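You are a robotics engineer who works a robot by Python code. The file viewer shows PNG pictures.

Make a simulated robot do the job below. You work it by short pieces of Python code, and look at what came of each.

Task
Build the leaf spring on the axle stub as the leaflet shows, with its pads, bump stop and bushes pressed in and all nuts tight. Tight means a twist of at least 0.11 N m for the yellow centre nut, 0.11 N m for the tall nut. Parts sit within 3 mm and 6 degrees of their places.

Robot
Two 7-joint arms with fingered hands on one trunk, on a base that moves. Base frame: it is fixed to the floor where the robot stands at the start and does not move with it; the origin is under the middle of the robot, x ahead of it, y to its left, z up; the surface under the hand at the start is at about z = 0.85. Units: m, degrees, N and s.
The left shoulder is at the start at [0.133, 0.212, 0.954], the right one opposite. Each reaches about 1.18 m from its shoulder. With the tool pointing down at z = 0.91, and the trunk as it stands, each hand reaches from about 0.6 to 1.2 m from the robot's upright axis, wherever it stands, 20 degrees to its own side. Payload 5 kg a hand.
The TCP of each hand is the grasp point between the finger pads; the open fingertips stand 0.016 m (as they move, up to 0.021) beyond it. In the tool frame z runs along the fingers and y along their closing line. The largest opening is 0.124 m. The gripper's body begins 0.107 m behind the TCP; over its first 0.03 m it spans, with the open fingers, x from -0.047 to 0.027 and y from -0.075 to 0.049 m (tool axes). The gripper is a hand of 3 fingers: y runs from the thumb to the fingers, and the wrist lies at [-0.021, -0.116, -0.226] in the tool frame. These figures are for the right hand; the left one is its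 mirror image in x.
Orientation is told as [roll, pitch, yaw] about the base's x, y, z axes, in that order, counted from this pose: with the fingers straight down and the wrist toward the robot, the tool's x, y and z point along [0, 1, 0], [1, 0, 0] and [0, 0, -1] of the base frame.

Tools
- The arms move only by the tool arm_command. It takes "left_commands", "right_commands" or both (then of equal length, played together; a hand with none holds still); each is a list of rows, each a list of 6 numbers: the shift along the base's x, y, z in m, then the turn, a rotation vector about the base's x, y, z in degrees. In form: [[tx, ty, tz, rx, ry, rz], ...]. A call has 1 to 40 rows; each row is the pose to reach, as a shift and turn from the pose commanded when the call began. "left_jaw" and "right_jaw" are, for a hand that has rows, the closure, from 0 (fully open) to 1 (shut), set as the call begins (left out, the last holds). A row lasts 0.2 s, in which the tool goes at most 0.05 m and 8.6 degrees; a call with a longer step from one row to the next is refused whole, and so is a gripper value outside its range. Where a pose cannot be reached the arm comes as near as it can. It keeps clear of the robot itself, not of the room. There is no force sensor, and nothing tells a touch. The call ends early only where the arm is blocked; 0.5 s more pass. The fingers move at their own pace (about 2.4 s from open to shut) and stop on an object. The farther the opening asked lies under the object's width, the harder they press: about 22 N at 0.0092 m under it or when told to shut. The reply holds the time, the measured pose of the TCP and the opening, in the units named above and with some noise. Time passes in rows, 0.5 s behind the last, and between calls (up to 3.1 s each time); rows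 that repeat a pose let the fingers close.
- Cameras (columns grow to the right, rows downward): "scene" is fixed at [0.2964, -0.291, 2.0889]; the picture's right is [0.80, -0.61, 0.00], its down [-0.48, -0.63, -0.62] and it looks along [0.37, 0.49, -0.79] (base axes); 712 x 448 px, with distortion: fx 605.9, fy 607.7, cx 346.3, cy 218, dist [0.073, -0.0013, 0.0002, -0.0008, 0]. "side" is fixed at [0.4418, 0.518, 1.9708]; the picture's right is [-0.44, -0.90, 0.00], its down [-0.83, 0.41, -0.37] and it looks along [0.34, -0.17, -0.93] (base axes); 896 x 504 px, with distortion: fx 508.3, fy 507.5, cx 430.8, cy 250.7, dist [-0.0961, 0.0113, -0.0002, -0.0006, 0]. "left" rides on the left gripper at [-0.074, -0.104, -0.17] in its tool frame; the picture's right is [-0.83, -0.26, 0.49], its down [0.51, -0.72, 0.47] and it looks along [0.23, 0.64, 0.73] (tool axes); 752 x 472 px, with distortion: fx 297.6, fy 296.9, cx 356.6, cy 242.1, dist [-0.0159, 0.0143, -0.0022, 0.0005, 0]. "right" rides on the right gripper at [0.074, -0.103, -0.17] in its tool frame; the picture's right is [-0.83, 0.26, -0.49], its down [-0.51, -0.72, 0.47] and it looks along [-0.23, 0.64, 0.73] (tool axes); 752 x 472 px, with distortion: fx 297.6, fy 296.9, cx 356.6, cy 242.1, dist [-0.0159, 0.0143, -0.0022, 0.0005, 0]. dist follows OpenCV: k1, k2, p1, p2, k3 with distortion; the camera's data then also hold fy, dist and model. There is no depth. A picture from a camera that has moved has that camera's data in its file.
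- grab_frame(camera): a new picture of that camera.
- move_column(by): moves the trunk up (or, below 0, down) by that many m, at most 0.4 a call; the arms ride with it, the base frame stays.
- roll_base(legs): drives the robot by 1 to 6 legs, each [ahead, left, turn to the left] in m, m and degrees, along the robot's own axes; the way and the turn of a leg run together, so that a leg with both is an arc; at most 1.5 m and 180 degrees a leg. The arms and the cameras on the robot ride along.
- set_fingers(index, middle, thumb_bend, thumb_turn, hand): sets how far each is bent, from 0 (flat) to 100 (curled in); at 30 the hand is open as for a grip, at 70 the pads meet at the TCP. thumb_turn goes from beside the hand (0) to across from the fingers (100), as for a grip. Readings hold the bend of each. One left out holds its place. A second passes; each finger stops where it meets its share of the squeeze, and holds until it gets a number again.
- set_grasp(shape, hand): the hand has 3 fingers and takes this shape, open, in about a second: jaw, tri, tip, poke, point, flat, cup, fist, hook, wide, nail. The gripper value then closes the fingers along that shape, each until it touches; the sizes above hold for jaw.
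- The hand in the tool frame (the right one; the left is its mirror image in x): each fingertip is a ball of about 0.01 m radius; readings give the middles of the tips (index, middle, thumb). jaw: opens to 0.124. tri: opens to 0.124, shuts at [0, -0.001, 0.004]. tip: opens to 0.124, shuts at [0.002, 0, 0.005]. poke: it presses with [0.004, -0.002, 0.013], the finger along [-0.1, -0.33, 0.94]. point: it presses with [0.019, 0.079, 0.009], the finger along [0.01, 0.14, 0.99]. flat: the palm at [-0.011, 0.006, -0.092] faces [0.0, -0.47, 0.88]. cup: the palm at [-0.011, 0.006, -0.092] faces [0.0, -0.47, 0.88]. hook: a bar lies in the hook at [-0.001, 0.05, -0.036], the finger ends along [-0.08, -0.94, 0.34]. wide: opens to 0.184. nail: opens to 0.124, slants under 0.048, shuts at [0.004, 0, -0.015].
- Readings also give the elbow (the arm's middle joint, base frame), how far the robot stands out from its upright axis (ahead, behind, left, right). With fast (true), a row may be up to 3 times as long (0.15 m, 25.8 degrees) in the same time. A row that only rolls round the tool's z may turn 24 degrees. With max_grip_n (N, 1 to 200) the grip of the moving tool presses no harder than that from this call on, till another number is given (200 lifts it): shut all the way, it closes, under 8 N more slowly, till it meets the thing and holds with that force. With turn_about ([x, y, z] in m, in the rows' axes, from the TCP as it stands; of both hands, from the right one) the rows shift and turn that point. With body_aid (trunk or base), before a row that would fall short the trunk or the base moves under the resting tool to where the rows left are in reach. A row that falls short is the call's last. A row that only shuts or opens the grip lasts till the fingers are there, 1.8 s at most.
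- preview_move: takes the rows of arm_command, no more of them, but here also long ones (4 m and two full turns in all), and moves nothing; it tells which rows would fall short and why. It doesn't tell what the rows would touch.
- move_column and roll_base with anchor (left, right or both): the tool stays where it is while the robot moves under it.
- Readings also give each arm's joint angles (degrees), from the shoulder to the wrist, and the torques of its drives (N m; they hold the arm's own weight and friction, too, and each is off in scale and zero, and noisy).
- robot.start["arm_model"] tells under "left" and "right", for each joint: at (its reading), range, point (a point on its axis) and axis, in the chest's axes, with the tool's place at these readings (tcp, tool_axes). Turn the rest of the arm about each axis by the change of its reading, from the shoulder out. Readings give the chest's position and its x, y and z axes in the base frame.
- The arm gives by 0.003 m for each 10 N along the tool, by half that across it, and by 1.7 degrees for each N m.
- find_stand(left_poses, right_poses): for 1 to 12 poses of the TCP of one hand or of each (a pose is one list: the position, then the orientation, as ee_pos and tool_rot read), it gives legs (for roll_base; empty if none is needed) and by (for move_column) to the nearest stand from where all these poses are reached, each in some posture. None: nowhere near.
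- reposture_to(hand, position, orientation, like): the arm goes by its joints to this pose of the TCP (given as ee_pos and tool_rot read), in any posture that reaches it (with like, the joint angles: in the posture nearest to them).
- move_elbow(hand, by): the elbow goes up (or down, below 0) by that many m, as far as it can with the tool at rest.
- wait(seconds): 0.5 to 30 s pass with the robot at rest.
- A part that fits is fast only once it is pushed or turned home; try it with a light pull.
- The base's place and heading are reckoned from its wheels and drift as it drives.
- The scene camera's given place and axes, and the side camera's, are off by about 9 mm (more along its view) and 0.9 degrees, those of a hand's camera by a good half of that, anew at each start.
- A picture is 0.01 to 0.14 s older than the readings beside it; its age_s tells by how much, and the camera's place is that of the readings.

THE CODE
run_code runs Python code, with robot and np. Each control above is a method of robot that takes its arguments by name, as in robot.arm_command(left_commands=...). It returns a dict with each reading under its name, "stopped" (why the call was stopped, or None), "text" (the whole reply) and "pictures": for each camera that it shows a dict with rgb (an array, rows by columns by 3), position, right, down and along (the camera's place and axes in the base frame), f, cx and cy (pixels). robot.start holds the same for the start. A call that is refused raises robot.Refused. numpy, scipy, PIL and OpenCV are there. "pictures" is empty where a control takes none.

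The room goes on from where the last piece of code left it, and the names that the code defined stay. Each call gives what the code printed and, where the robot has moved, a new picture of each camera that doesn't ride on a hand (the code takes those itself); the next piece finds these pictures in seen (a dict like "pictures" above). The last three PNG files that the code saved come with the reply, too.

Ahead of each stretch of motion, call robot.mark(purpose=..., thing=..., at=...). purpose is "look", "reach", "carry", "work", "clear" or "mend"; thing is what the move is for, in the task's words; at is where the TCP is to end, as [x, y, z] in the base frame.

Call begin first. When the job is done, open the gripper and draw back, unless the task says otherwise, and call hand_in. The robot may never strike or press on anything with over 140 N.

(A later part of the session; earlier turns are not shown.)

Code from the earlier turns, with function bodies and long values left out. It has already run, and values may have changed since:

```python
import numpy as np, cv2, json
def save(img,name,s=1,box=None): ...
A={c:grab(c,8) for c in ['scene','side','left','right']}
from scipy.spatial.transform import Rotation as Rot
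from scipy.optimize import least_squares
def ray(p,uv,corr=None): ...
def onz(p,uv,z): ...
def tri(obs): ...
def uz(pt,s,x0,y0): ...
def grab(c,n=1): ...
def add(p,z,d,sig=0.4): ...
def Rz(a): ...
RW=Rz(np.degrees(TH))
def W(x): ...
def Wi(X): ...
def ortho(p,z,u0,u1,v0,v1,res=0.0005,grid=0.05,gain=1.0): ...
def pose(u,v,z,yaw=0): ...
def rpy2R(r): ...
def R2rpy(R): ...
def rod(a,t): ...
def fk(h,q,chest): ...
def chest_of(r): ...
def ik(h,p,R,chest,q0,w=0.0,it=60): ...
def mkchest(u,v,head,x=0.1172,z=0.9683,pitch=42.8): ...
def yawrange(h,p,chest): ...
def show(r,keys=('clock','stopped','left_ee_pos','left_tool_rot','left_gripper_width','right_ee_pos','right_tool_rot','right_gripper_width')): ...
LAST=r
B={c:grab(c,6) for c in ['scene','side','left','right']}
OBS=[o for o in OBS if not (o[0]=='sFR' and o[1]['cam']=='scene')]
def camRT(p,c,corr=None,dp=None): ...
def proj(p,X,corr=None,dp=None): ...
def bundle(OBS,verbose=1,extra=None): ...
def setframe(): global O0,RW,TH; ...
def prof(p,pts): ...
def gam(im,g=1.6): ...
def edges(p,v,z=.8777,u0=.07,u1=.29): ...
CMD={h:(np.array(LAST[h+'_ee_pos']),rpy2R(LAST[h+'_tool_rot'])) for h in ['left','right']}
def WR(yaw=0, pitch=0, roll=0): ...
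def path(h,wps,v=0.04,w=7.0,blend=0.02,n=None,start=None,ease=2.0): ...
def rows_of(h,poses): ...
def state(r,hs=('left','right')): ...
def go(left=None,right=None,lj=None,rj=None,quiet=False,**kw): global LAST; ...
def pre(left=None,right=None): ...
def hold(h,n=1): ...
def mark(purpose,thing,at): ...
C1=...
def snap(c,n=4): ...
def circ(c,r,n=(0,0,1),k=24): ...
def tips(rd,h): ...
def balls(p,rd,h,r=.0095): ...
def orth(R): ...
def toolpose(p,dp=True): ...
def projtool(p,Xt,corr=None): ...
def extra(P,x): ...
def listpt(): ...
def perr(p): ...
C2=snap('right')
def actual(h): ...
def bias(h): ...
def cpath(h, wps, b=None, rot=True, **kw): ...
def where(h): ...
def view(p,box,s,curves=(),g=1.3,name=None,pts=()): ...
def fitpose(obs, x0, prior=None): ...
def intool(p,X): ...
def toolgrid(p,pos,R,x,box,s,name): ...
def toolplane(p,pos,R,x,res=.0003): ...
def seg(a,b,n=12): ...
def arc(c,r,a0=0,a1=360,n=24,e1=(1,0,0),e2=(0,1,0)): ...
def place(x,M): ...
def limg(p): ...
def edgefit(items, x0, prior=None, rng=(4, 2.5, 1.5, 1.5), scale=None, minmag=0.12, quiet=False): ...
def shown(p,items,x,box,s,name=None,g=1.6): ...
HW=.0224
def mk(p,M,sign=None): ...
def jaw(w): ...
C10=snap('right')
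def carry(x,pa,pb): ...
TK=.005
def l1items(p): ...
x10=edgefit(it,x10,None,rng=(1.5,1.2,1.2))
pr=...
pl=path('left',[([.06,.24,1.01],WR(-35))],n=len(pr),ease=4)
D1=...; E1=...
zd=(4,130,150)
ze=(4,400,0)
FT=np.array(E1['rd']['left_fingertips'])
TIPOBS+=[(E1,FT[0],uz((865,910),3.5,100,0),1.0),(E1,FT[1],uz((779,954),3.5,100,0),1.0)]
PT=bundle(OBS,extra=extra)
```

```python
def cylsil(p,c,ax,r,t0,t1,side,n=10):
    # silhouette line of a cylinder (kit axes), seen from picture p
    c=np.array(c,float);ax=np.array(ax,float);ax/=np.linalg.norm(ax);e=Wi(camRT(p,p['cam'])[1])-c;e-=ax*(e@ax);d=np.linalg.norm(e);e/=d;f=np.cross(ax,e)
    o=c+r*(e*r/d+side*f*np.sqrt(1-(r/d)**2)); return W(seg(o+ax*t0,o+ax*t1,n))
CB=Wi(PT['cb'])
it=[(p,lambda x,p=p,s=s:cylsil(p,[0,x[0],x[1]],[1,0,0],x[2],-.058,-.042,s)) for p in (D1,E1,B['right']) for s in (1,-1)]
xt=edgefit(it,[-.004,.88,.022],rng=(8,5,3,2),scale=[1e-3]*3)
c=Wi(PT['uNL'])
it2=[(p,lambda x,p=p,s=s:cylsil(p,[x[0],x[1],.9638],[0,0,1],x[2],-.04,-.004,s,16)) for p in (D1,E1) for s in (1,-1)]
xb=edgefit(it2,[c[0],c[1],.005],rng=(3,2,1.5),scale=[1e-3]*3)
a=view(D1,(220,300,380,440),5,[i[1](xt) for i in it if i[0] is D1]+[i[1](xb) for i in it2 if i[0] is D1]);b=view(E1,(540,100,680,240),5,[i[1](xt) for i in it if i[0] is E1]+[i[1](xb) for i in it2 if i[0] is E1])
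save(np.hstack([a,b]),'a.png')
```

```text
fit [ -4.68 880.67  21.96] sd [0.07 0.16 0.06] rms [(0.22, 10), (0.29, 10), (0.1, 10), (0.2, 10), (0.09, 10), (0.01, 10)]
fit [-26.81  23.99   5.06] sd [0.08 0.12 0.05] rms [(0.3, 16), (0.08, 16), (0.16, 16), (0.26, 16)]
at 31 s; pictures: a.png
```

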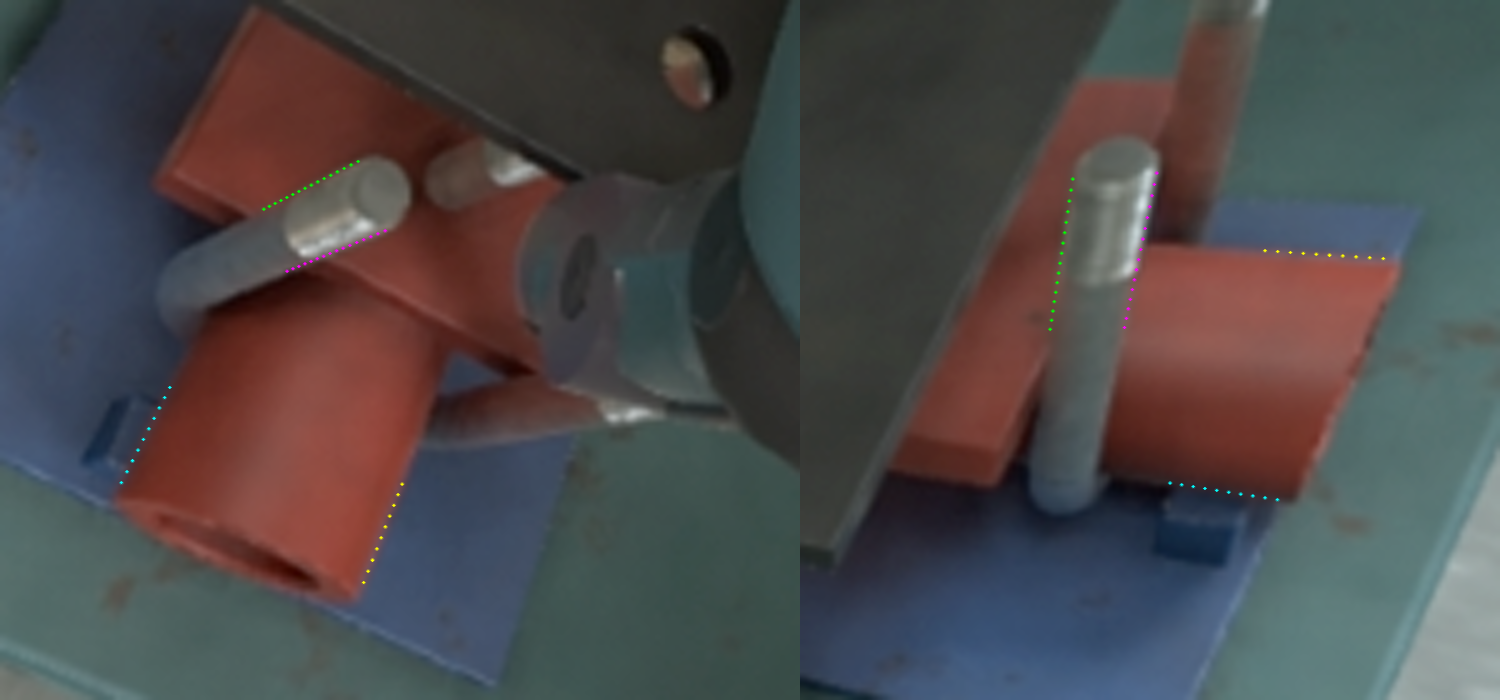

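```python
def gray(p):
    if 'G_' not in p:
        a=np.log(p['rgb'].astype(np.float32)+12); p['G_']=np.dstack([a.mean(2),1.5*(a[...,0]-a[...,1]),.7*(a[...,2]-a[...,1])])
    return p['G_']
def patch(p,X,half,res):
    g=np.arange(-half,half+1)*res;U,V=np.meshgrid(g,g)
    uv=proj(p,X+np.stack([U.ravel(),V.ravel(),0*U.ravel()],1)).astype(np.float32)
    if uv.min()<1 or uv[:,0].max()>p['rgb'].shape[1]-2 or uv[:,1].max()>p['rgb'].shape[0]-2: return None
    if ((X-p['position'])@p['along'])<.05: return None
    return cv2.remap(gray(p),uv[:,0].reshape(U.shape),uv[:,1].reshape(U.shape),cv2.INTER_CUBIC)
def hp(a,s=8): return cv2.GaussianBlur(a,(0,0),1.)-cv2.GaussianBlur(a,(0,0),s)
def track(p,ref,X,size=.012,srch=.004,thr=.85):
    res=size/24;n=int(srch/res)+1
    a=patch(ref,X,24+n,res);b=patch(p,X,24+n,res)
    if a is None or b is None: return None
    a=hp(a)[n:-n,n:-n];b=hp(b)
    m=cv2.matchTemplate(b,np.ascontiguousarray(a),cv2.TM_CCOEFF_NORMED);i,j=np.unravel_index(m.argmax(),m.shape)
    if m[i,j]<thr or min(i,j)<1 or max(i,j)>=len(m)-1: return None
    H=np.array([[m[i,j+1]+m[i,j-1]-2*m[i,j],(m[i+1,j+1]+m[i-1,j-1]-m[i+1,j-1]-m[i-1,j+1])/4],[0,m[i+1,j]+m[i-1,j]-2*m[i,j]]]);H[1,0]=H[0,1]
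    ev=np.linalg.eigvalsh(-H)
    if ev[0]<.12*ev[1] or ev[0]<=0: return None
    d=-np.linalg.solve(H,[(m[i,j+1]-m[i,j-1])/2,(m[i+1,j]-m[i-1,j])/2])
    return proj(p,X+np.r_[(j-n+d[0])*res,(i-n+d[1])*res,0])
TZ=.8478;BZ=.8541
def tablepts(ref,n=60):
    out=[]
    for z,(u0,u1,v0,v1),kind in [(TZ,(-.082,.066,-.43,.41),'t'),(BZ,(.305,.5,-.39,-.05),'w'),(BZ,(.092,.255,-.40,.395),'w')]:
        res=.001;im=ortho(ref,z,u0-.02,u1+.02,v0-.02,v1+.02,res,0).astype(np.float32)
        R_,G_,B_=im[...,0],im[...,1],im[...,2]
        if kind=='t':
            teal=(G_>1.22*R_)&(G_>.93*B_)&(G_>25); good=cv2.morphologyEx(teal.astype(np.uint8),cv2.MORPH_CLOSE,np.ones((15,15),np.uint8))>0; good&=(G_>.75*R_)&(G_>.9*B_)&(G_>25)
        else: good=(R_>1.25*B_)&(R_<2.*B_)&(G_>.72*R_)&(R_>55)
        m=cv2.erode(good.astype(np.uint8),np.ones((27,27),np.uint8)); m[:20]=m[-20:]=0; m[:,:20]=m[:,-20:]=0
        if m.sum()==0: continue
        f=hp((np.log(R_+12)*(1.5 if kind=='t' else 1)-(np.log(G_+12) if kind=='t' else 0)).astype(np.float32),5)
        c=cv2.goodFeaturesToTrack(f,n,.03,14,mask=m,blockSize=7)
        if c is not None: out+=[W([u1+.02-q[0][1]*res,v1+.02-q[0][0]*res,z]) for q in c]
    return out
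def refine(p,refs,named=(),quiet=False):
    p.pop('dp',None);X=[];uv=[];sg=[]
    for ref in refs:
        if 'tp' not in ref: ref['tp']=tablepts(ref)
        for Y,sz,s in [(Y,.012,.4) for Y in ref['tp']]+[(PT[n],.005,.3) for n in named]:
            q=track(p,ref,Y,sz,.004)
            if q is not None: X.append(Y);uv.append(q);sg.append(s)
    if len(X)<2: print('refine: no landmarks'); return
    X=np.array(X);uv=np.array(uv);sg=np.array(sg)[:,None]
    s=least_squares(lambda d:np.r_[((proj(p,X,None,d)-uv)/sg).ravel(),d[:3]/.0007,d[3:]/np.radians(.09)],np.zeros(6),x_scale=1e-3,loss='soft_l1')
    p['dp']=s.x
    if not quiet: print(p['cam'],'refined n',len(X),'dp',np.round(s.x[:3]@RW*1000,1),np.round(np.degrees(s.x[3:]),2),'med res',round(float(np.median(np.linalg.norm(proj(p,X)-uv,axis=1))),2))
# check the table height from matches between the two hand cameras
for ref,p in [(D1,E1),(D1,B['right']),(E1,B['left']),(B['right'],A['left']),(C1,C2),(C1,A['right'])]:
    ref['tp']=tablepts(ref); zs_=[]
    for X in ref['tp']:
        q=track(p,ref,X)
        if q is not None: zs_.append((X[2],tri([(p,q),(ref,proj(ref,X))])[2]))
    zs_=np.array(zs_); print(len(ref['tp']),[(z,int((zs_[:,0]==z).sum()),np.round(np.median(zs_[zs_[:,0]==z,1]),4)) for z in np.unique(zs_[:,0])] if len(zs_) else None)
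```

```text
50 [(np.float64(0.8478), 8, np.float64(0.8448))]
50 [(np.float64(0.8478), 2, np.float64(0.8475))]
78 [(np.float64(0.8478), 11, np.float64(0.8461)), (np.float64(0.8541), 4, np.float64(0.8565))]
49 [(np.float64(0.8478), 9, np.float64(0.8489)), (np.float64(0.8541), 3, np.float64(0.8596))]
36 [(np.float64(0.8541), 13, np.float64(0.8571))]
36 [(np.float64(0.8541), 9, np.float64(0.8552))]
at 31 s; pictures: none, as the robot has not moved
```

```python
TZ=.8465;BZ=.856
for p in (D1,E1,C1,C2,B['right'],B['left'],A['left'],A['right']): p.pop('tp',None)
def rel(h,d,rot=(0,0,0)): return (Wi(CMD[h][0])+np.array(d)/1000., RW@Rot.from_rotvec(np.radians(rot)).as_matrix()@RW.T@CMD[h][1])
CB=np.array([.00155,-.0043,.9504])
def l1both(d,e):
    return [mk(d,seg([HW-.002,.12,0],[-HW+.002,.12,0],12)),mk(d,seg([-HW,.117,-TK],[-HW,.04,-TK],16)),mk(d,arc([0,0,0],.0056)),
            mk(e,seg([HW,.117,0],[HW,.04,0],16)),mk(e,seg([HW-.002,.12,-TK],[-HW+.002,.12,-TK],12)),mk(e,seg([-HW,.117,-TK],[-HW,.04,-TK],16)),mk(e,arc([0,0,0],.0056))]
xD=edgefit(l1both(D1,E1),np.r_[Wi(PT['h1']),-.2,0,.8],rng=(2,1.5,1.2))
r=go(right=path('right',[rel('right',[.5,-1.8,-17],[0,0,-.6])],v=.005),quiet=True); where('right'); print(r['right_joint torques'])
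def look1(xprev,dprev,name='a.png'):
    d=snap('right');e=snap('left');refine(d,[D1],['uNL']);refine(e,[E1],['uNL'])
    it=l1both(d,e);x=edgefit(it,carry(xprev,dprev,d),rng=(3,2,1.5,1.2)); print('hole-bolt',np.round((x[:3]-CB)*1000,1),'in tool',np.round(intool(d,W(x[:3]))*1000,1))
    a=view(d,(250,240,410,400),4.5,[i[1](x) for i in it if i[0] is d],pts=[PT[n] for n in PT if n[0] in 'u'],g=1.6);b=view(e,(490,40,650,200),4.5,[i[1](x) for i in it if i[0] is e],pts=[PT[n] for n in PT if n[0] in 'u'],g=1.6)
    save(np.hstack([a,b]),name); return x,d,e
xD2,D2,E2=look1(xD,D1)
```

```text
fit [  0.29  -2.11 989.79  -0.52  -1.9    0.64] sd [0.09 0.06 0.11 0.13 0.41 0.07] rms [(0.1, 12), (0.13, 16), (0.11, 22), (0.08, 16), (0.25, 12), (0.08, 16), (0.09, 20)]
right true [ -1.6   0.7 975.8] rpy [-4.17  0.08  0.83] off cmd [-4.1 -1.5 -0.2]
[36.14, 3.03, 21.92, -7.33, -1.79, -0.41, -0.35]
right refined n 12 dp [ 0.9  0.6 -0.2] [ 0.01 -0.04  0.07] med res 0.06
left refined n 42 dp [0.2 0.3 0.8] [0.03 0.01 0.02] med res 0.08
fit [  0.49  -4.38 971.74  -1.02  -0.56  -0.65] sd [0.1  0.06 0.13 0.12 0.42 0.08] rms [(0.05, 12), (0.08, 16), (0.25, 24), (0.15, 16), (0.2, 12), (0.1, 16), (0.1, 19)]
hole-bolt [-1.1 -0.1 21.3] in tool [-5.5  0.9  4.3]
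at 32 s; pictures: scene, side, a.png
```

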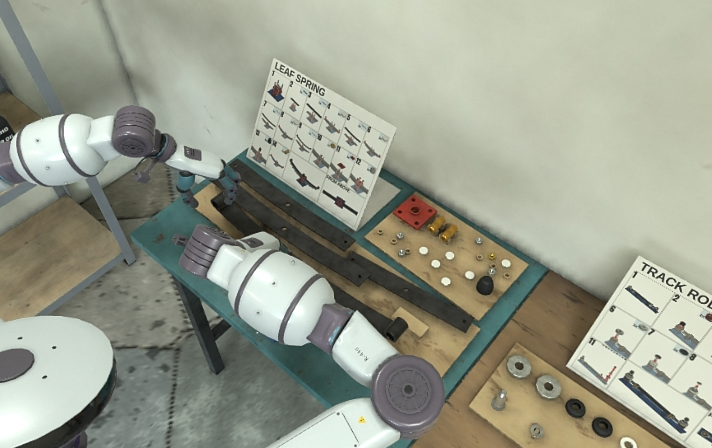

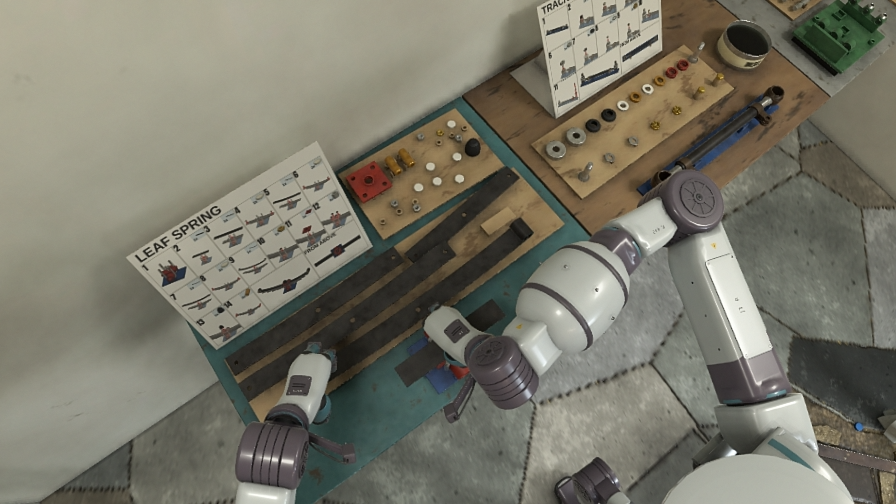

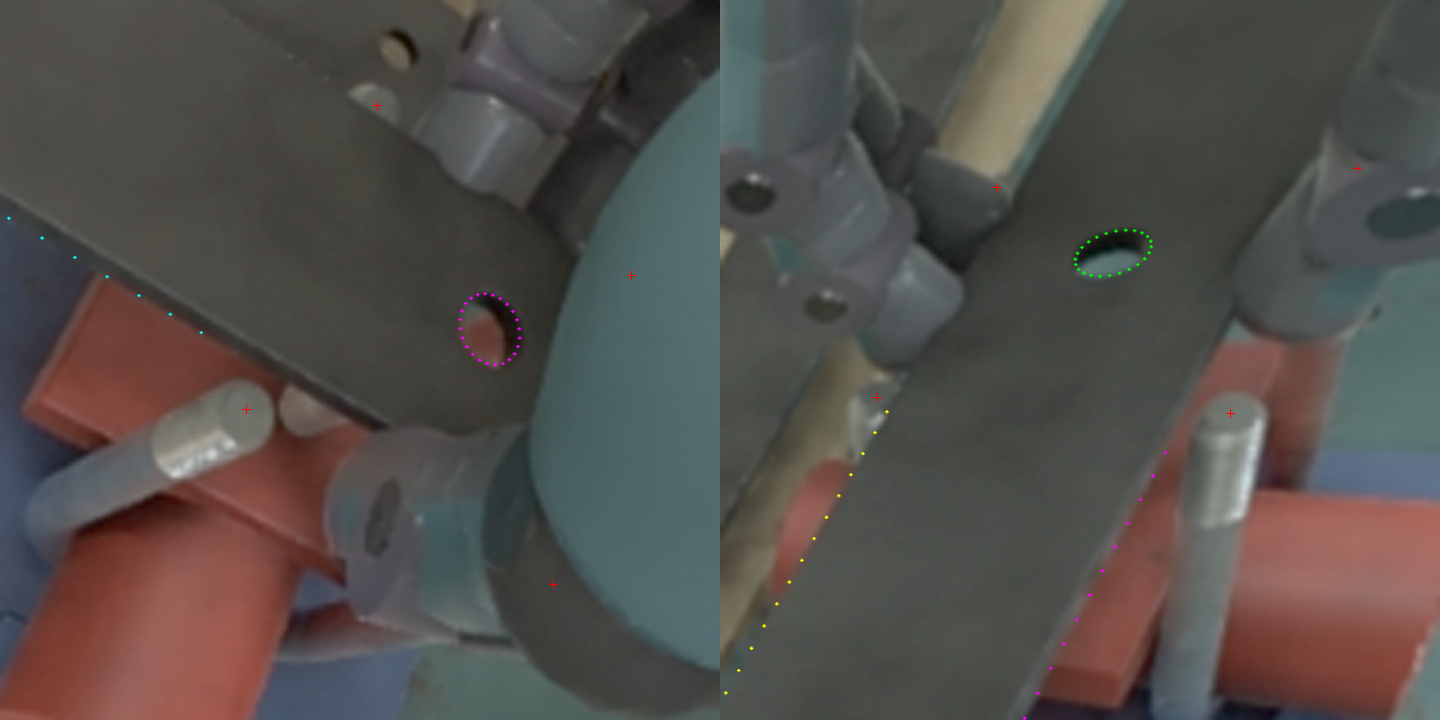

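```python
r=go(right=path('right',[rel('right',[1.2,0,-2],[.3,0,.7]),rel('right',[1.2,0,-13.5],[.5,0,.7])],v=.004,blend=.002),quiet=True); where('right'); print(r['right_joint torques'],r['right_fingertips'])
xD3,D3,E3=look1(xD2,D2)
```

```text
right true [  1.6   1.7 964.5] rpy [-3.42 -0.12  1.63] off cmd [-2.1 -0.5  2. ]
[35.64, 2.42, 21.56, -7.59, -1.99, -0.29, -0.35] [[0.0079, 0.0281, 0.0037], [-0.0154, 0.0279, 0.0049], [-0.0005, -0.0306, 0.0031]]
right refined n 14 dp [-0.   0.3 -1.3] [-0.05  0.05  0.02] med res 0.1
left refined n 40 dp [0.1 0.3 0.7] [0.03 0.   0.02] med res 0.07
fit [  2.11  -3.83 959.28  -0.13  -1.03  -0.08] sd [0.14 0.07 0.19 0.15 0.49 0.1 ] rms [(0.2, 12), (0.18, 16), (0.18, 24), (0.18, 16), (0.19, 12), (0.18, 16), (0.27, 20)]
hole-bolt [0.6 0.5 8.9] in tool [-5.6  0.5  4.2]
at 33 s; pictures: scene, side, a.png
```

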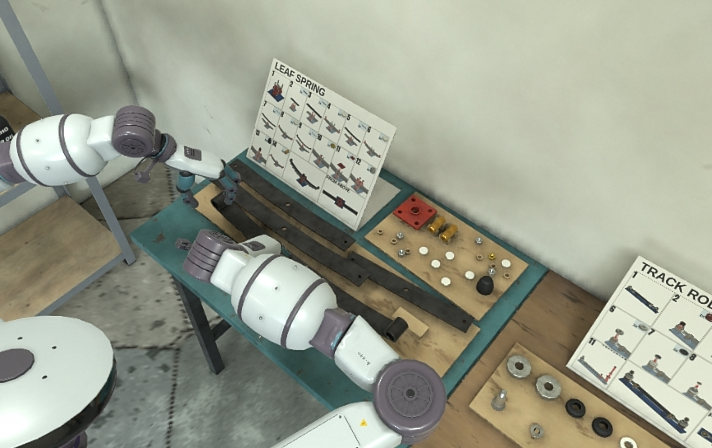

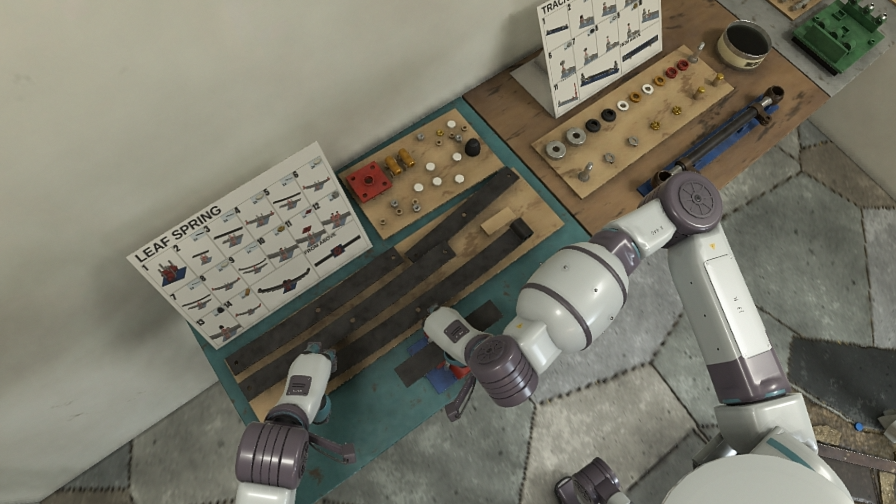

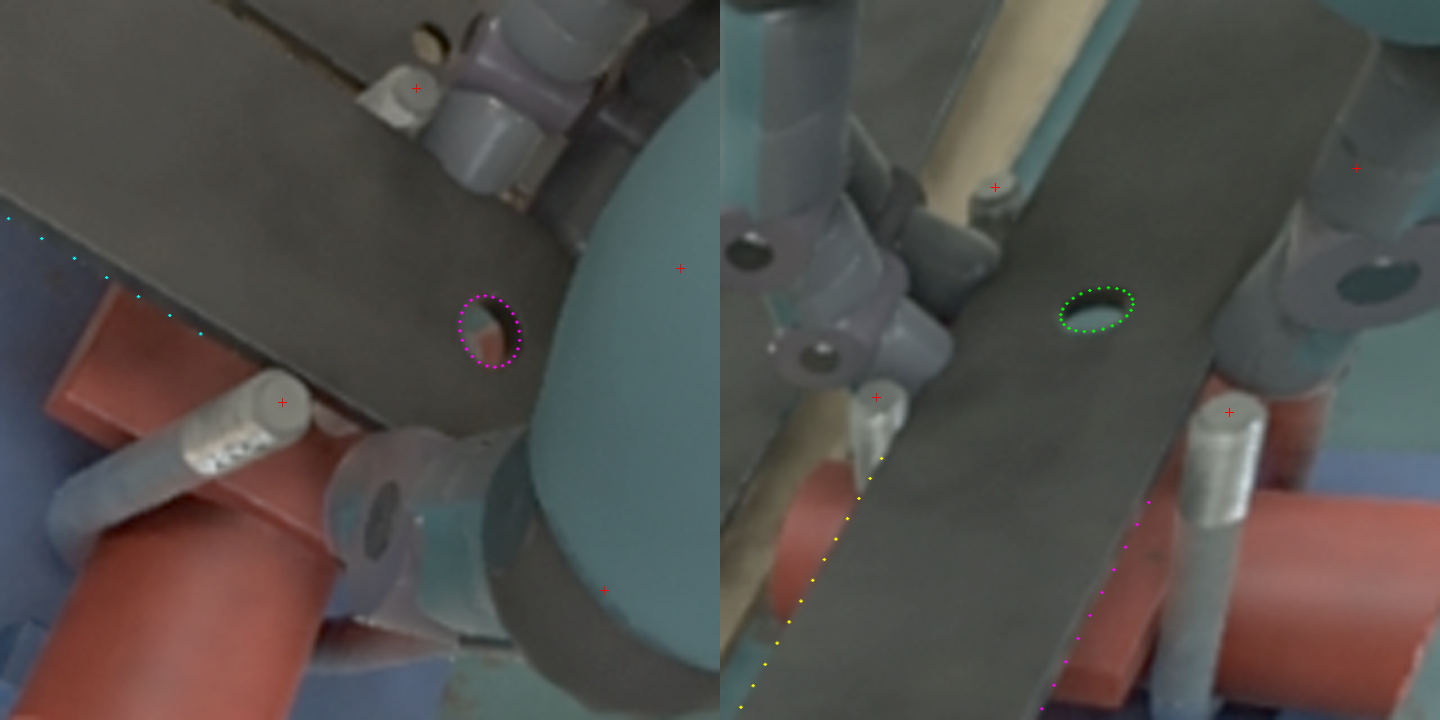

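```python
r=go(right=path('right',[rel('right',[-.4,-.5,-2]),rel('right',[-.4,-.5,-15])],v=.004,blend=.002),quiet=True); where('right'); print(r['right_joint torques'],r['right_fingertips'])
xD4,D4,E4=look1(xD3,D3)
```

```text
right true [  0.7   0.9 948.3] rpy [-3.41 -0.06  1.51] off cmd [-2.6 -0.8  0.8]
[36.03, 3.01, 22.38, -7.03, -1.9, -0.38, -0.35] [[0.0079, 0.0281, 0.0037], [-0.0154, 0.0279, 0.0049], [-0.0005, -0.0306, 0.0031]]
right refined n 10 dp [ 0.5  0.2 -1.2] [-0.02  0.04  0.08] med res 0.09
left refined n 39 dp [0.1 0.3 0.8] [0.04 0.   0.01] med res 0.08
fit [  2.05  -4.62 943.27  -0.28  -1.6   -0.19] sd [0.13 0.09 0.2  0.16 0.56 0.09] rms [(0.3, 12), (0.06, 15), (0.27, 18), (0.19, 15), (0.18, 12), (0.2, 15), (0.21, 19)]
hole-bolt [ 0.5 -0.3 -7.1] in tool [-5.6  0.7  4.1]
at 35 s; pictures: scene, side, a.png
```

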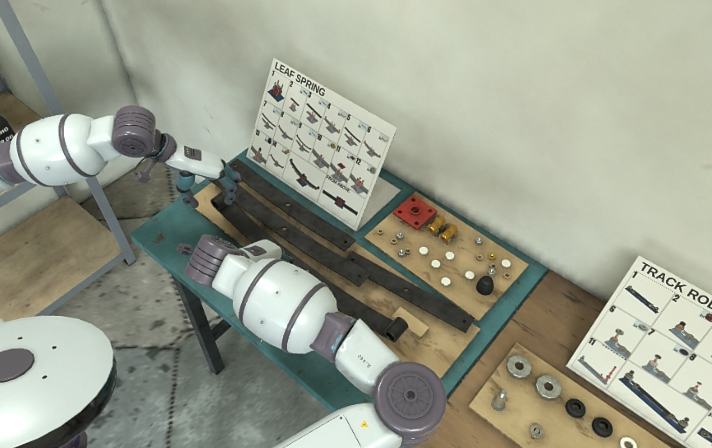

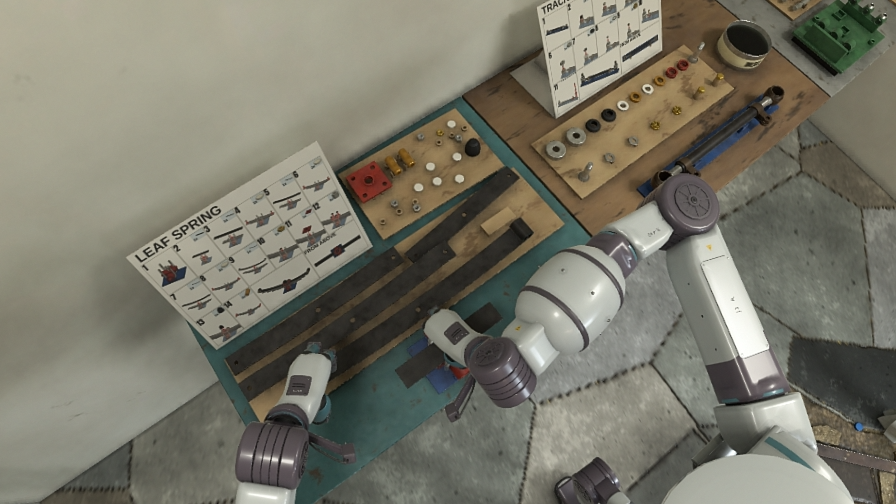

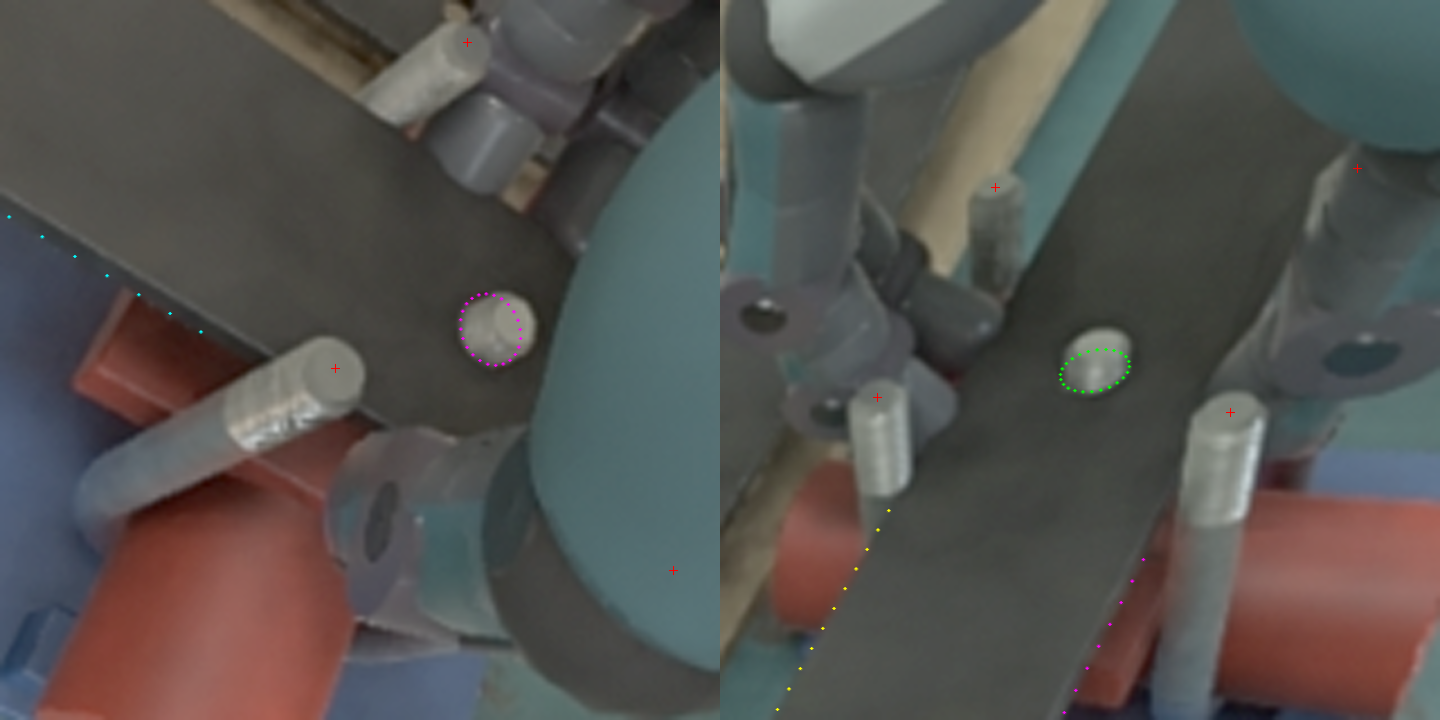

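```python
r=go(right=path('right',[rel('right',[-.3,0,-27.5])],v=.006),quiet=True); where('right'); print(r['right_joint torques'],r['right_fingertips'])
xD5,D5,E5=look1(xD4,D4)
```

```text
right true [  1.    2.  921.9] rpy [-3.4  -0.07  1.51] off cmd [-2.   0.3  1.9]
[35.64, 2.28, 20.8, -6.12, -1.88, -0.49, -0.32] [[0.0079, 0.0281, 0.0037], [-0.0154, 0.0279, 0.0049], [-0.0005, -0.0306, 0.0031]]
right refined n 7 dp [ 0.1 -0.2 -1. ] [-0.08  0.02  0.1 ] med res 0.12
left refined n 37 dp [0.1 0.2 0.5] [ 0.03 -0.01  0.02] med res 0.1
fit [  0.96  -3.86 919.28  -1.67  -1.61  -1.02] sd [0.14 0.09 0.29 0.23 0.56 0.11] rms [(0.05, 12), (0.12, 16), (0.44, 18), (0.13, 15), (0.31, 12), (0.34, 16), (0.39, 16)]
hole-bolt [ -0.6   0.4 -31.1] in tool [-5.5 -0.4  2. ]
at 36 s; pictures: scene, side, a.png
```

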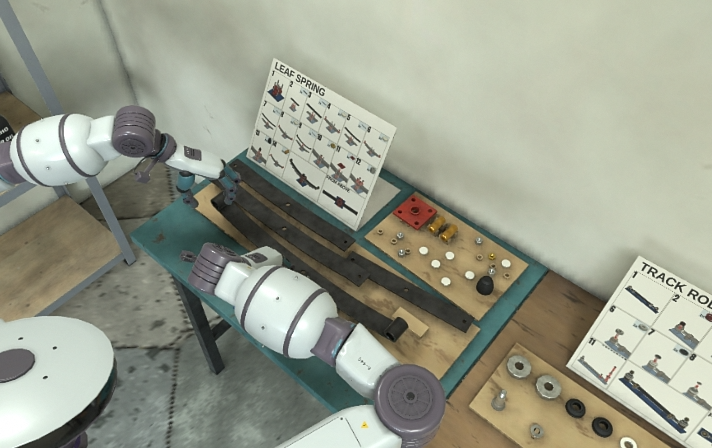

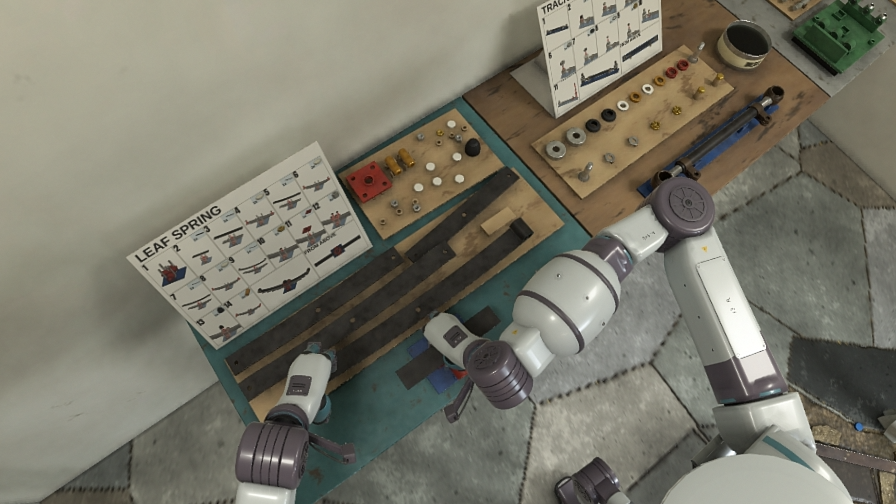

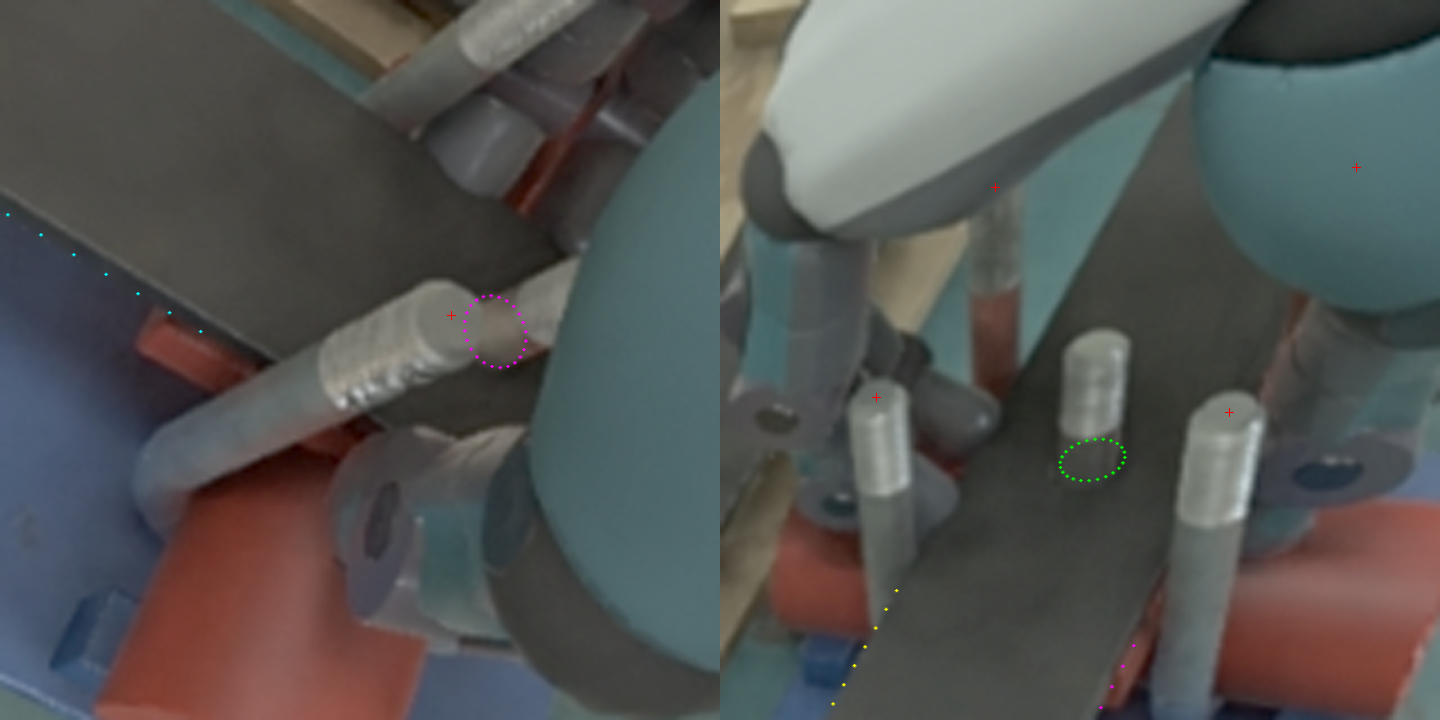

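```python
r=go(right=path('right',[rel('right',[0,0,-3.5])],n=2),quiet=True); where('right'); print(r['right_joint torques'],r['right_fingertips'])
mark('clear','shortest leaf',[0,0,1.0])
r=go(right=hold('right',1),rj=jaw(.058),quiet=True); where('right'); print(r['right_joint torques'],r['right_fingertips'],r['right_gripper_width'])
xD6,D6,E6=look1(np.r_[xD5[:2],.914,0,0,0],D5)
```

```text
right true [ -0.3   1.2 920.8] rpy [-3.41  0.24  1.53] off cmd [-3.3 -0.5  4.3]
[32.05, 2.76, 18.46, -5.09, -0.99, -0.51, -0.4] [[0.0079, 0.0281, 0.0037], [-0.0154, 0.0279, 0.0049], [-0.0007, -0.0312, 0.0028]]
right true [  2.2   2.  921.9] rpy [-3.34  0.32  1.6 ] off cmd [-0.8  0.3  5.4]
[29.82, 2.12, 16.2, -4.69, -0.3, -0.38, -0.59] [[0.0083, 0.0391, 0.0046], [-0.0157, 0.0391, 0.005], [-0.0002, -0.0442, 0.0032]] 0.0618
right refined n 7 dp [-0.3  0.4 -1.7] [-0.03  0.07 -0.02] med res 0.08
left refined n 34 dp [ 0.3  1.2 -0.5] [-0.01 -0.06 -0.09] med res 0.1
fit [  1.93  -3.96 915.62  -1.07  -1.96  -0.55] sd [0.15 0.08 0.31 0.22 0.57 0.11] rms [(0.1, 12), (0.19, 16), (0.54, 16), (0.02, 16), (0.15, 12), (0.27, 15), (0.36, 19)]
hole-bolt [  0.4   0.3 -34.8] in tool [-5.9  0.2  4.9]
at 39 s; pictures: scene, side, a.png
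```

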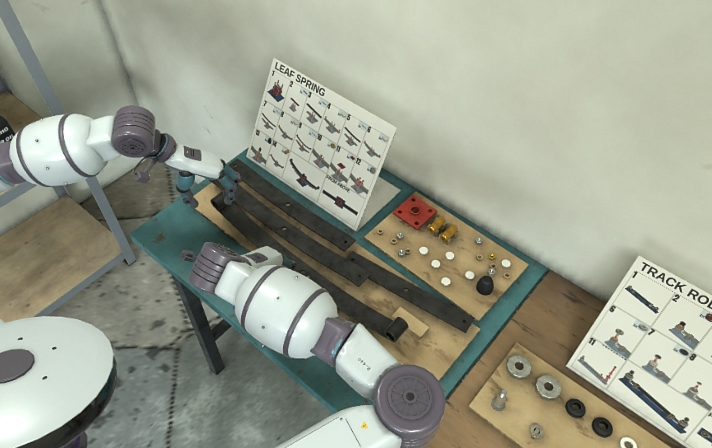

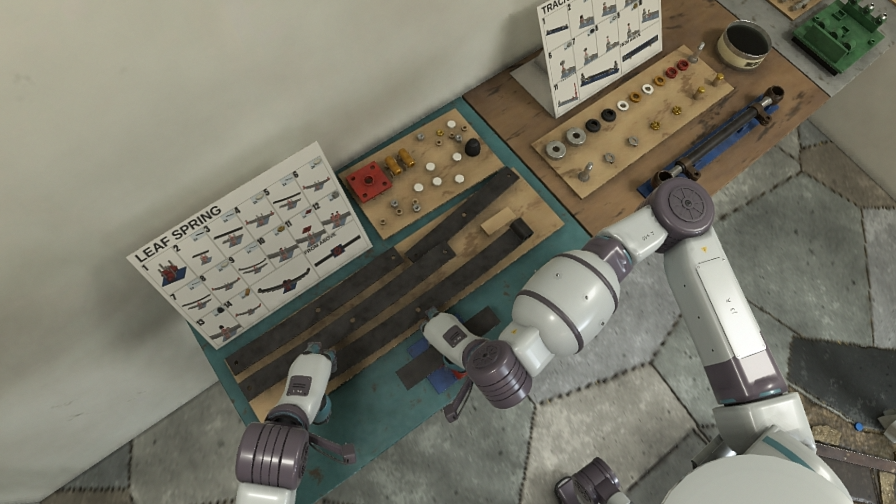

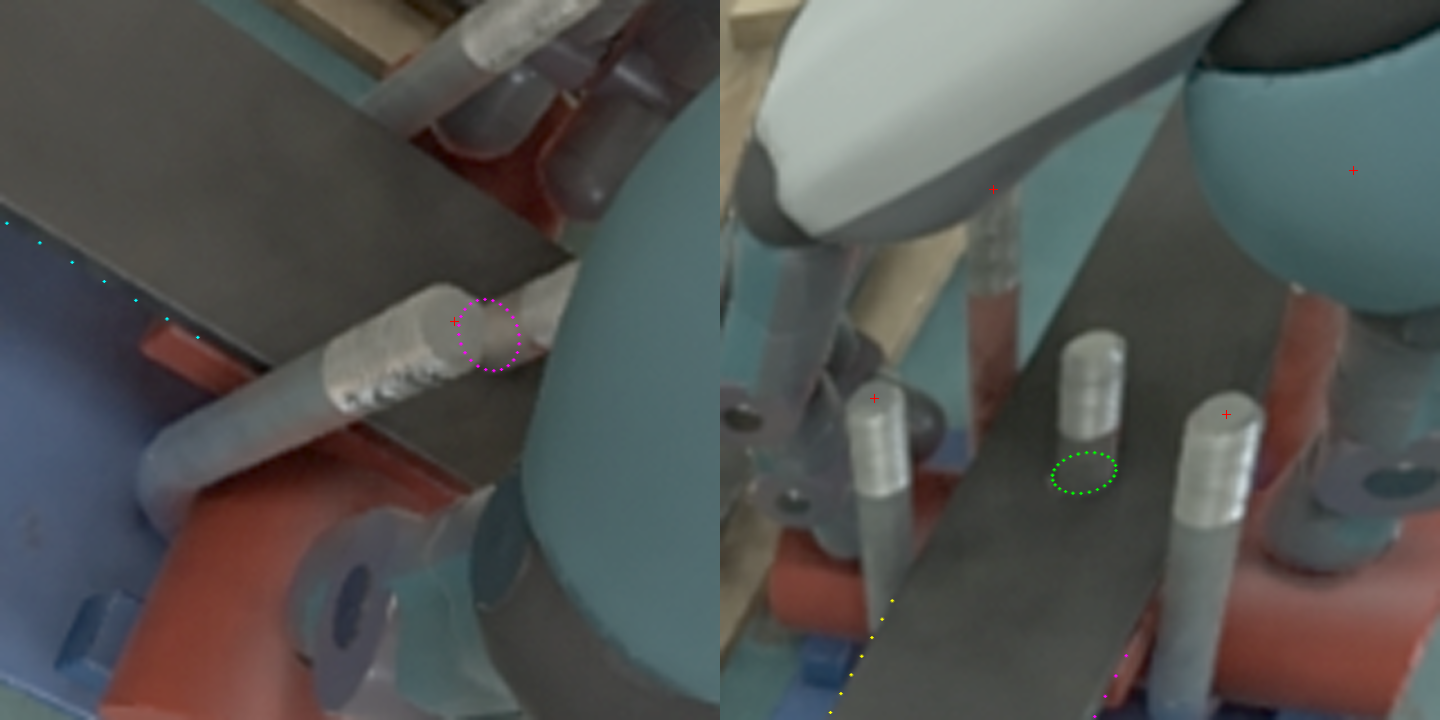

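```python
c=Wi(CMD['right'][0])
pp=path('right',[([c[0],c[1],1.0],None)],v=.02,ease=1.5)[:-1]
pp=path('right',[([c[0],c[1],1.005],None),([.12,-.11,1.01],WR(0)),([.2435,-.221,.96],WR(0)),([.2435,-.221,.908],WR(0))],v=.028,blend=.022,ease=3)
print(np.round([Wi(p)*1000 for p,R in pp[:8]]))
mark('reach','second leaf',[.2415,-.222,.877])
r=go(right=pp,quiet=True); where('right'); print(r['right_joint torques'],r['right_gripper_width'])
F1=snap('right'); refine(F1,[C2],['pad1','pad2','pad3','pad4','pad5','r1','r2']); E7=snap('left'); refine(E7,[E1],['uNL'])
view(F1,(0,20,450,420),3,balls(F1,LAST,'right'),name='a.png',g=1.6); view(E7,(440,0,752,300),3.5,name='b.png',g=1.6,pts=[PT[n] for n in PT if n[0] in 'ucsb']);
```

```text
[[   3.    2.  921.]
 [   3.    2.  935.]
 [   3.    2.  958.]
 [   3.    2.  986.]
 [  11.   -6. 1004.]
 [  30.  -24. 1006.]
 [  50.  -43. 1007.]
 [  71.  -63. 1008.]]
right true [ 241.8 -224.1  908.7] rpy [-0.31 -0.19 -0.13] off cmd [-1.7 -3.1  0.7]
[37.59, 3.21, 22.17, -3.9, -1.01, 0.47, -0.32] 0.0577
right refined n 2 dp [-0.3  0.4 -0.2] [0.02 0.03 0.03] med res 0.06
left refined n 35 dp [ 0.5  1.1 -0.4] [ 0.01 -0.05 -0.11] med res 0.09
at 43 s; pictures: scene, side, a.png, b.png
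```

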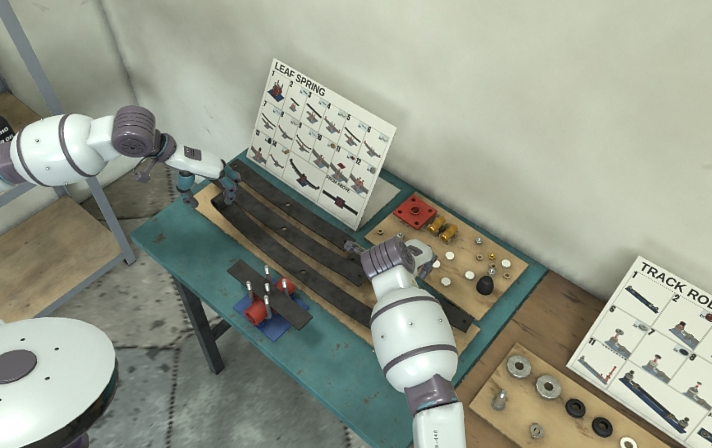

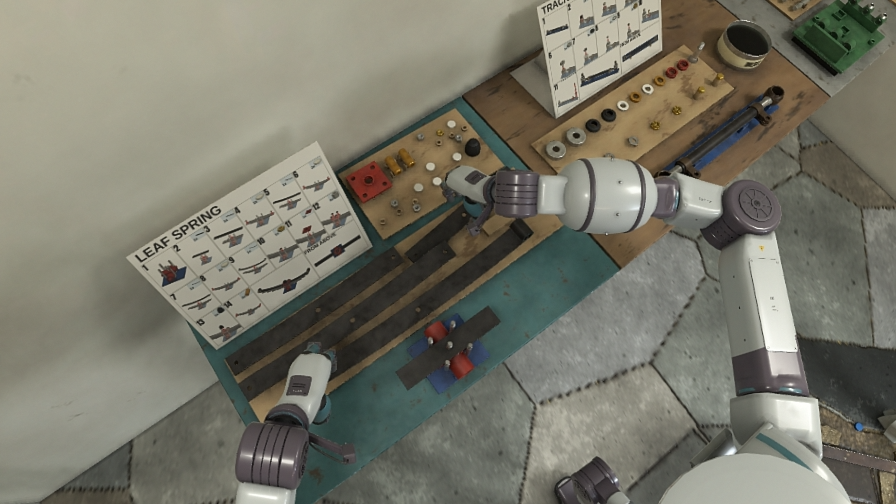

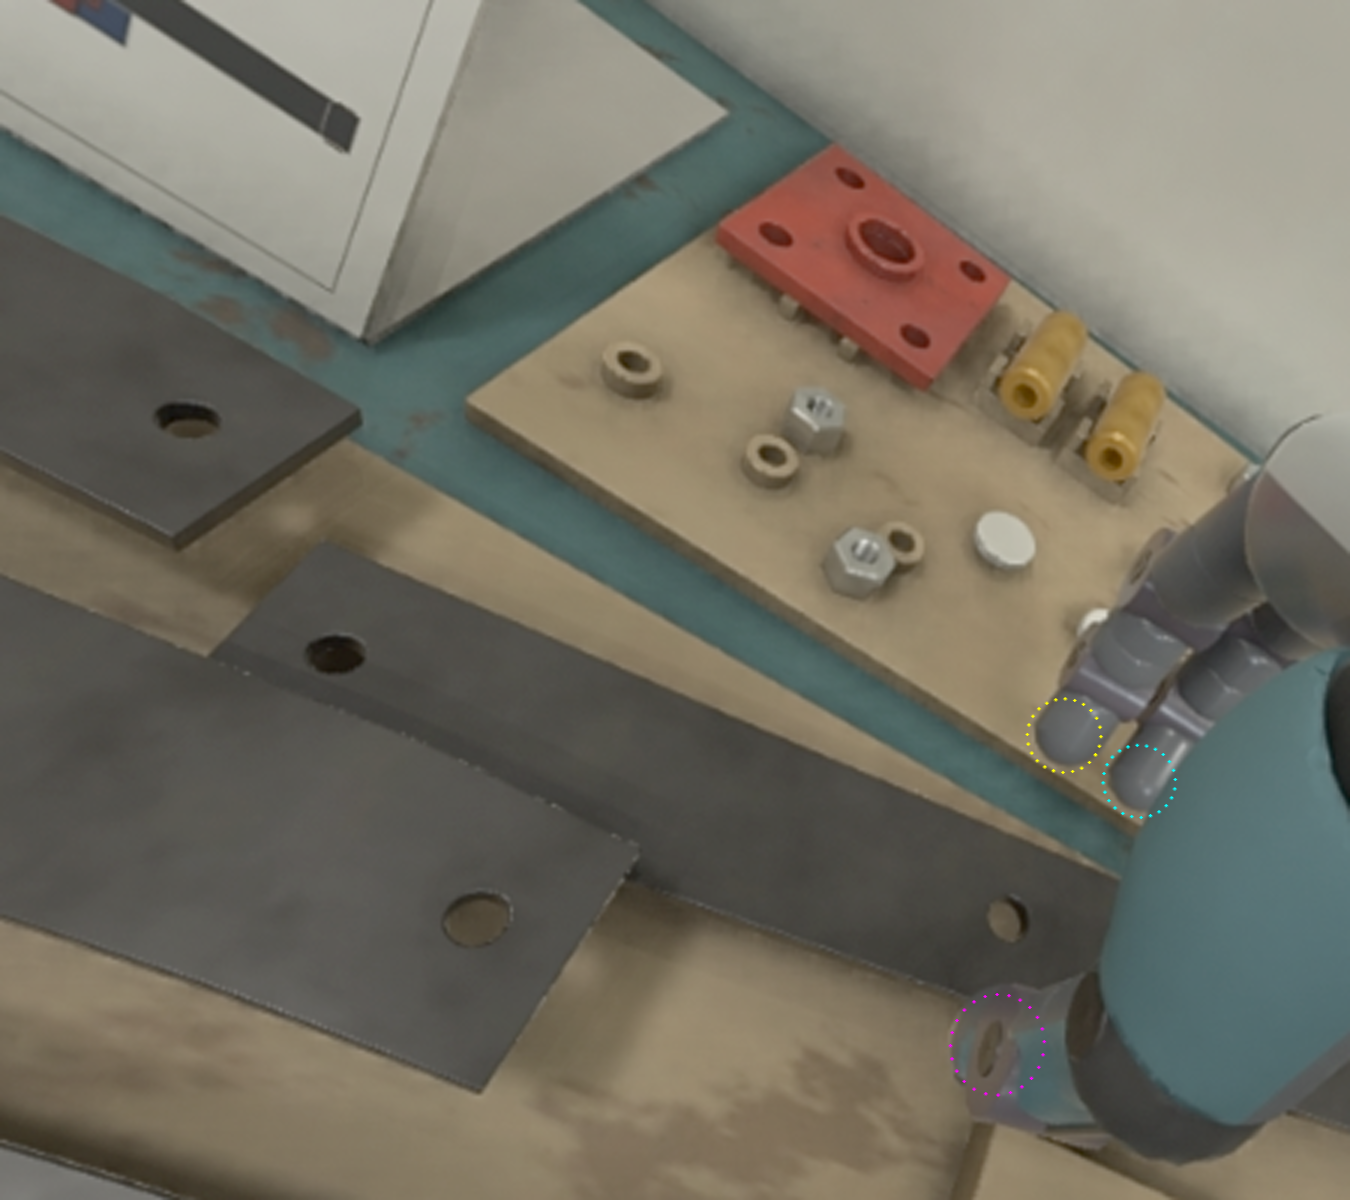

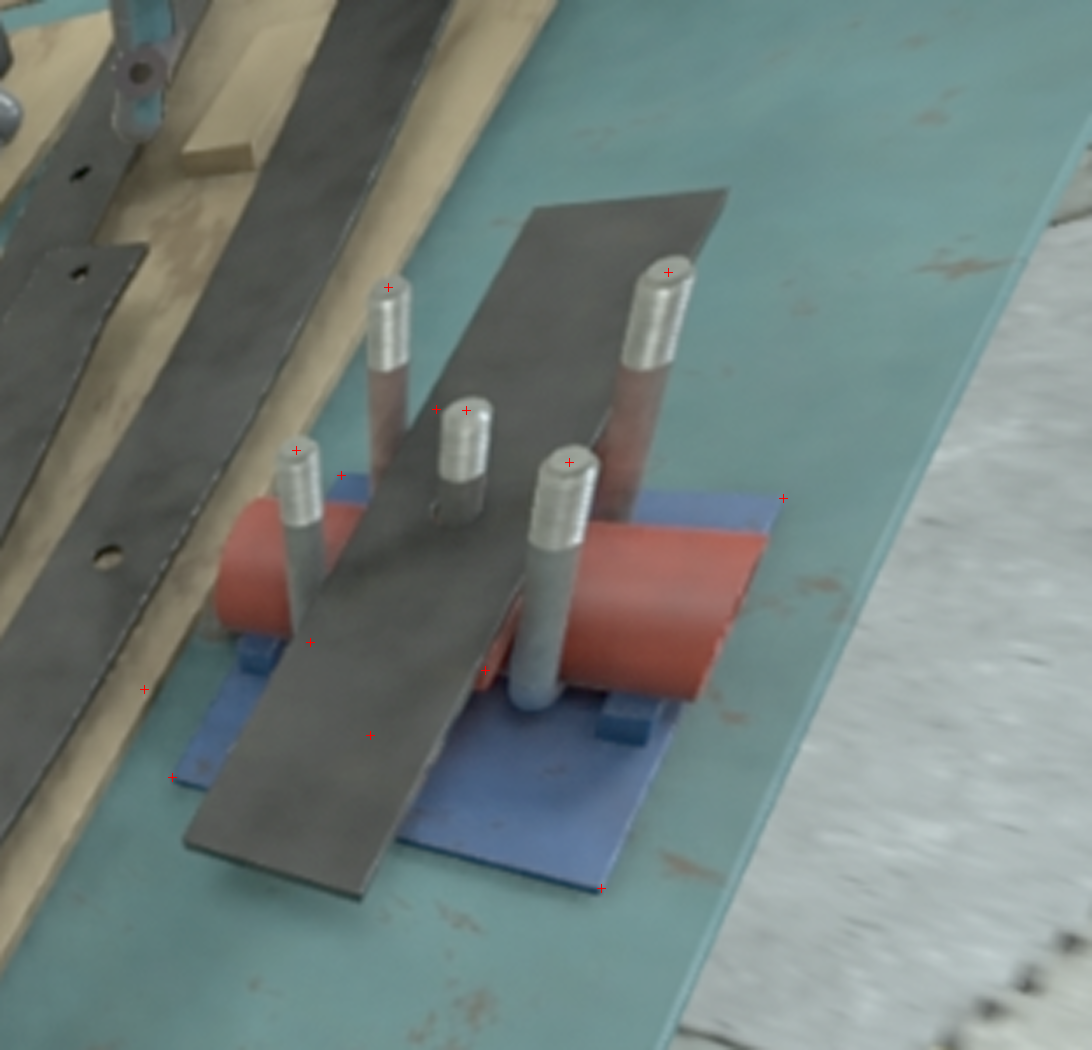

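```python
z=(3,0,20)
a=onz(F1,uz((1008,917),*z),.8755);b=onz(F1,uz((335,654),*z),.8763);print(Wi(a),Wi(b),np.linalg.norm(a-b))
print(Wi(tri([(F1,uz((1008,917),*z)),(E7,uz((80,173),3.5,440,0))])))
print('block corner',Wi(onz(F1,uz((993,1125),*z),.8703)),Wi(onz(E7,uz((182,152),3.5,440,0),.8703)),Wi(onz(E7,uz((251,146),3.5,440,0),.8703)))
print('L4r',Wi(onz(F1,uz((478,917),*z),.8988)),'L3r',Wi(onz(F1,uz((188,418),*z),.8865)))
pos,R=toolpose(F1); print(Wi(pos))
```

```text
[ 0.2394 -0.2268  0.8755] [ 0.2202 -0.0735  0.8763] 0.15454061743536204
[ 0.2386 -0.2265  0.8766]
block corner [ 0.1945 -0.242   0.8703] [ 0.1955 -0.2416  0.8703] [ 0.163  -0.2392  0.8703]
L4r [ 0.1829 -0.128   0.8988] L3r [ 0.2446 -0.028   0.8865]
[ 0.2415 -0.2236  0.9084]
at 43 s; pictures: none, as the robot has not moved
```

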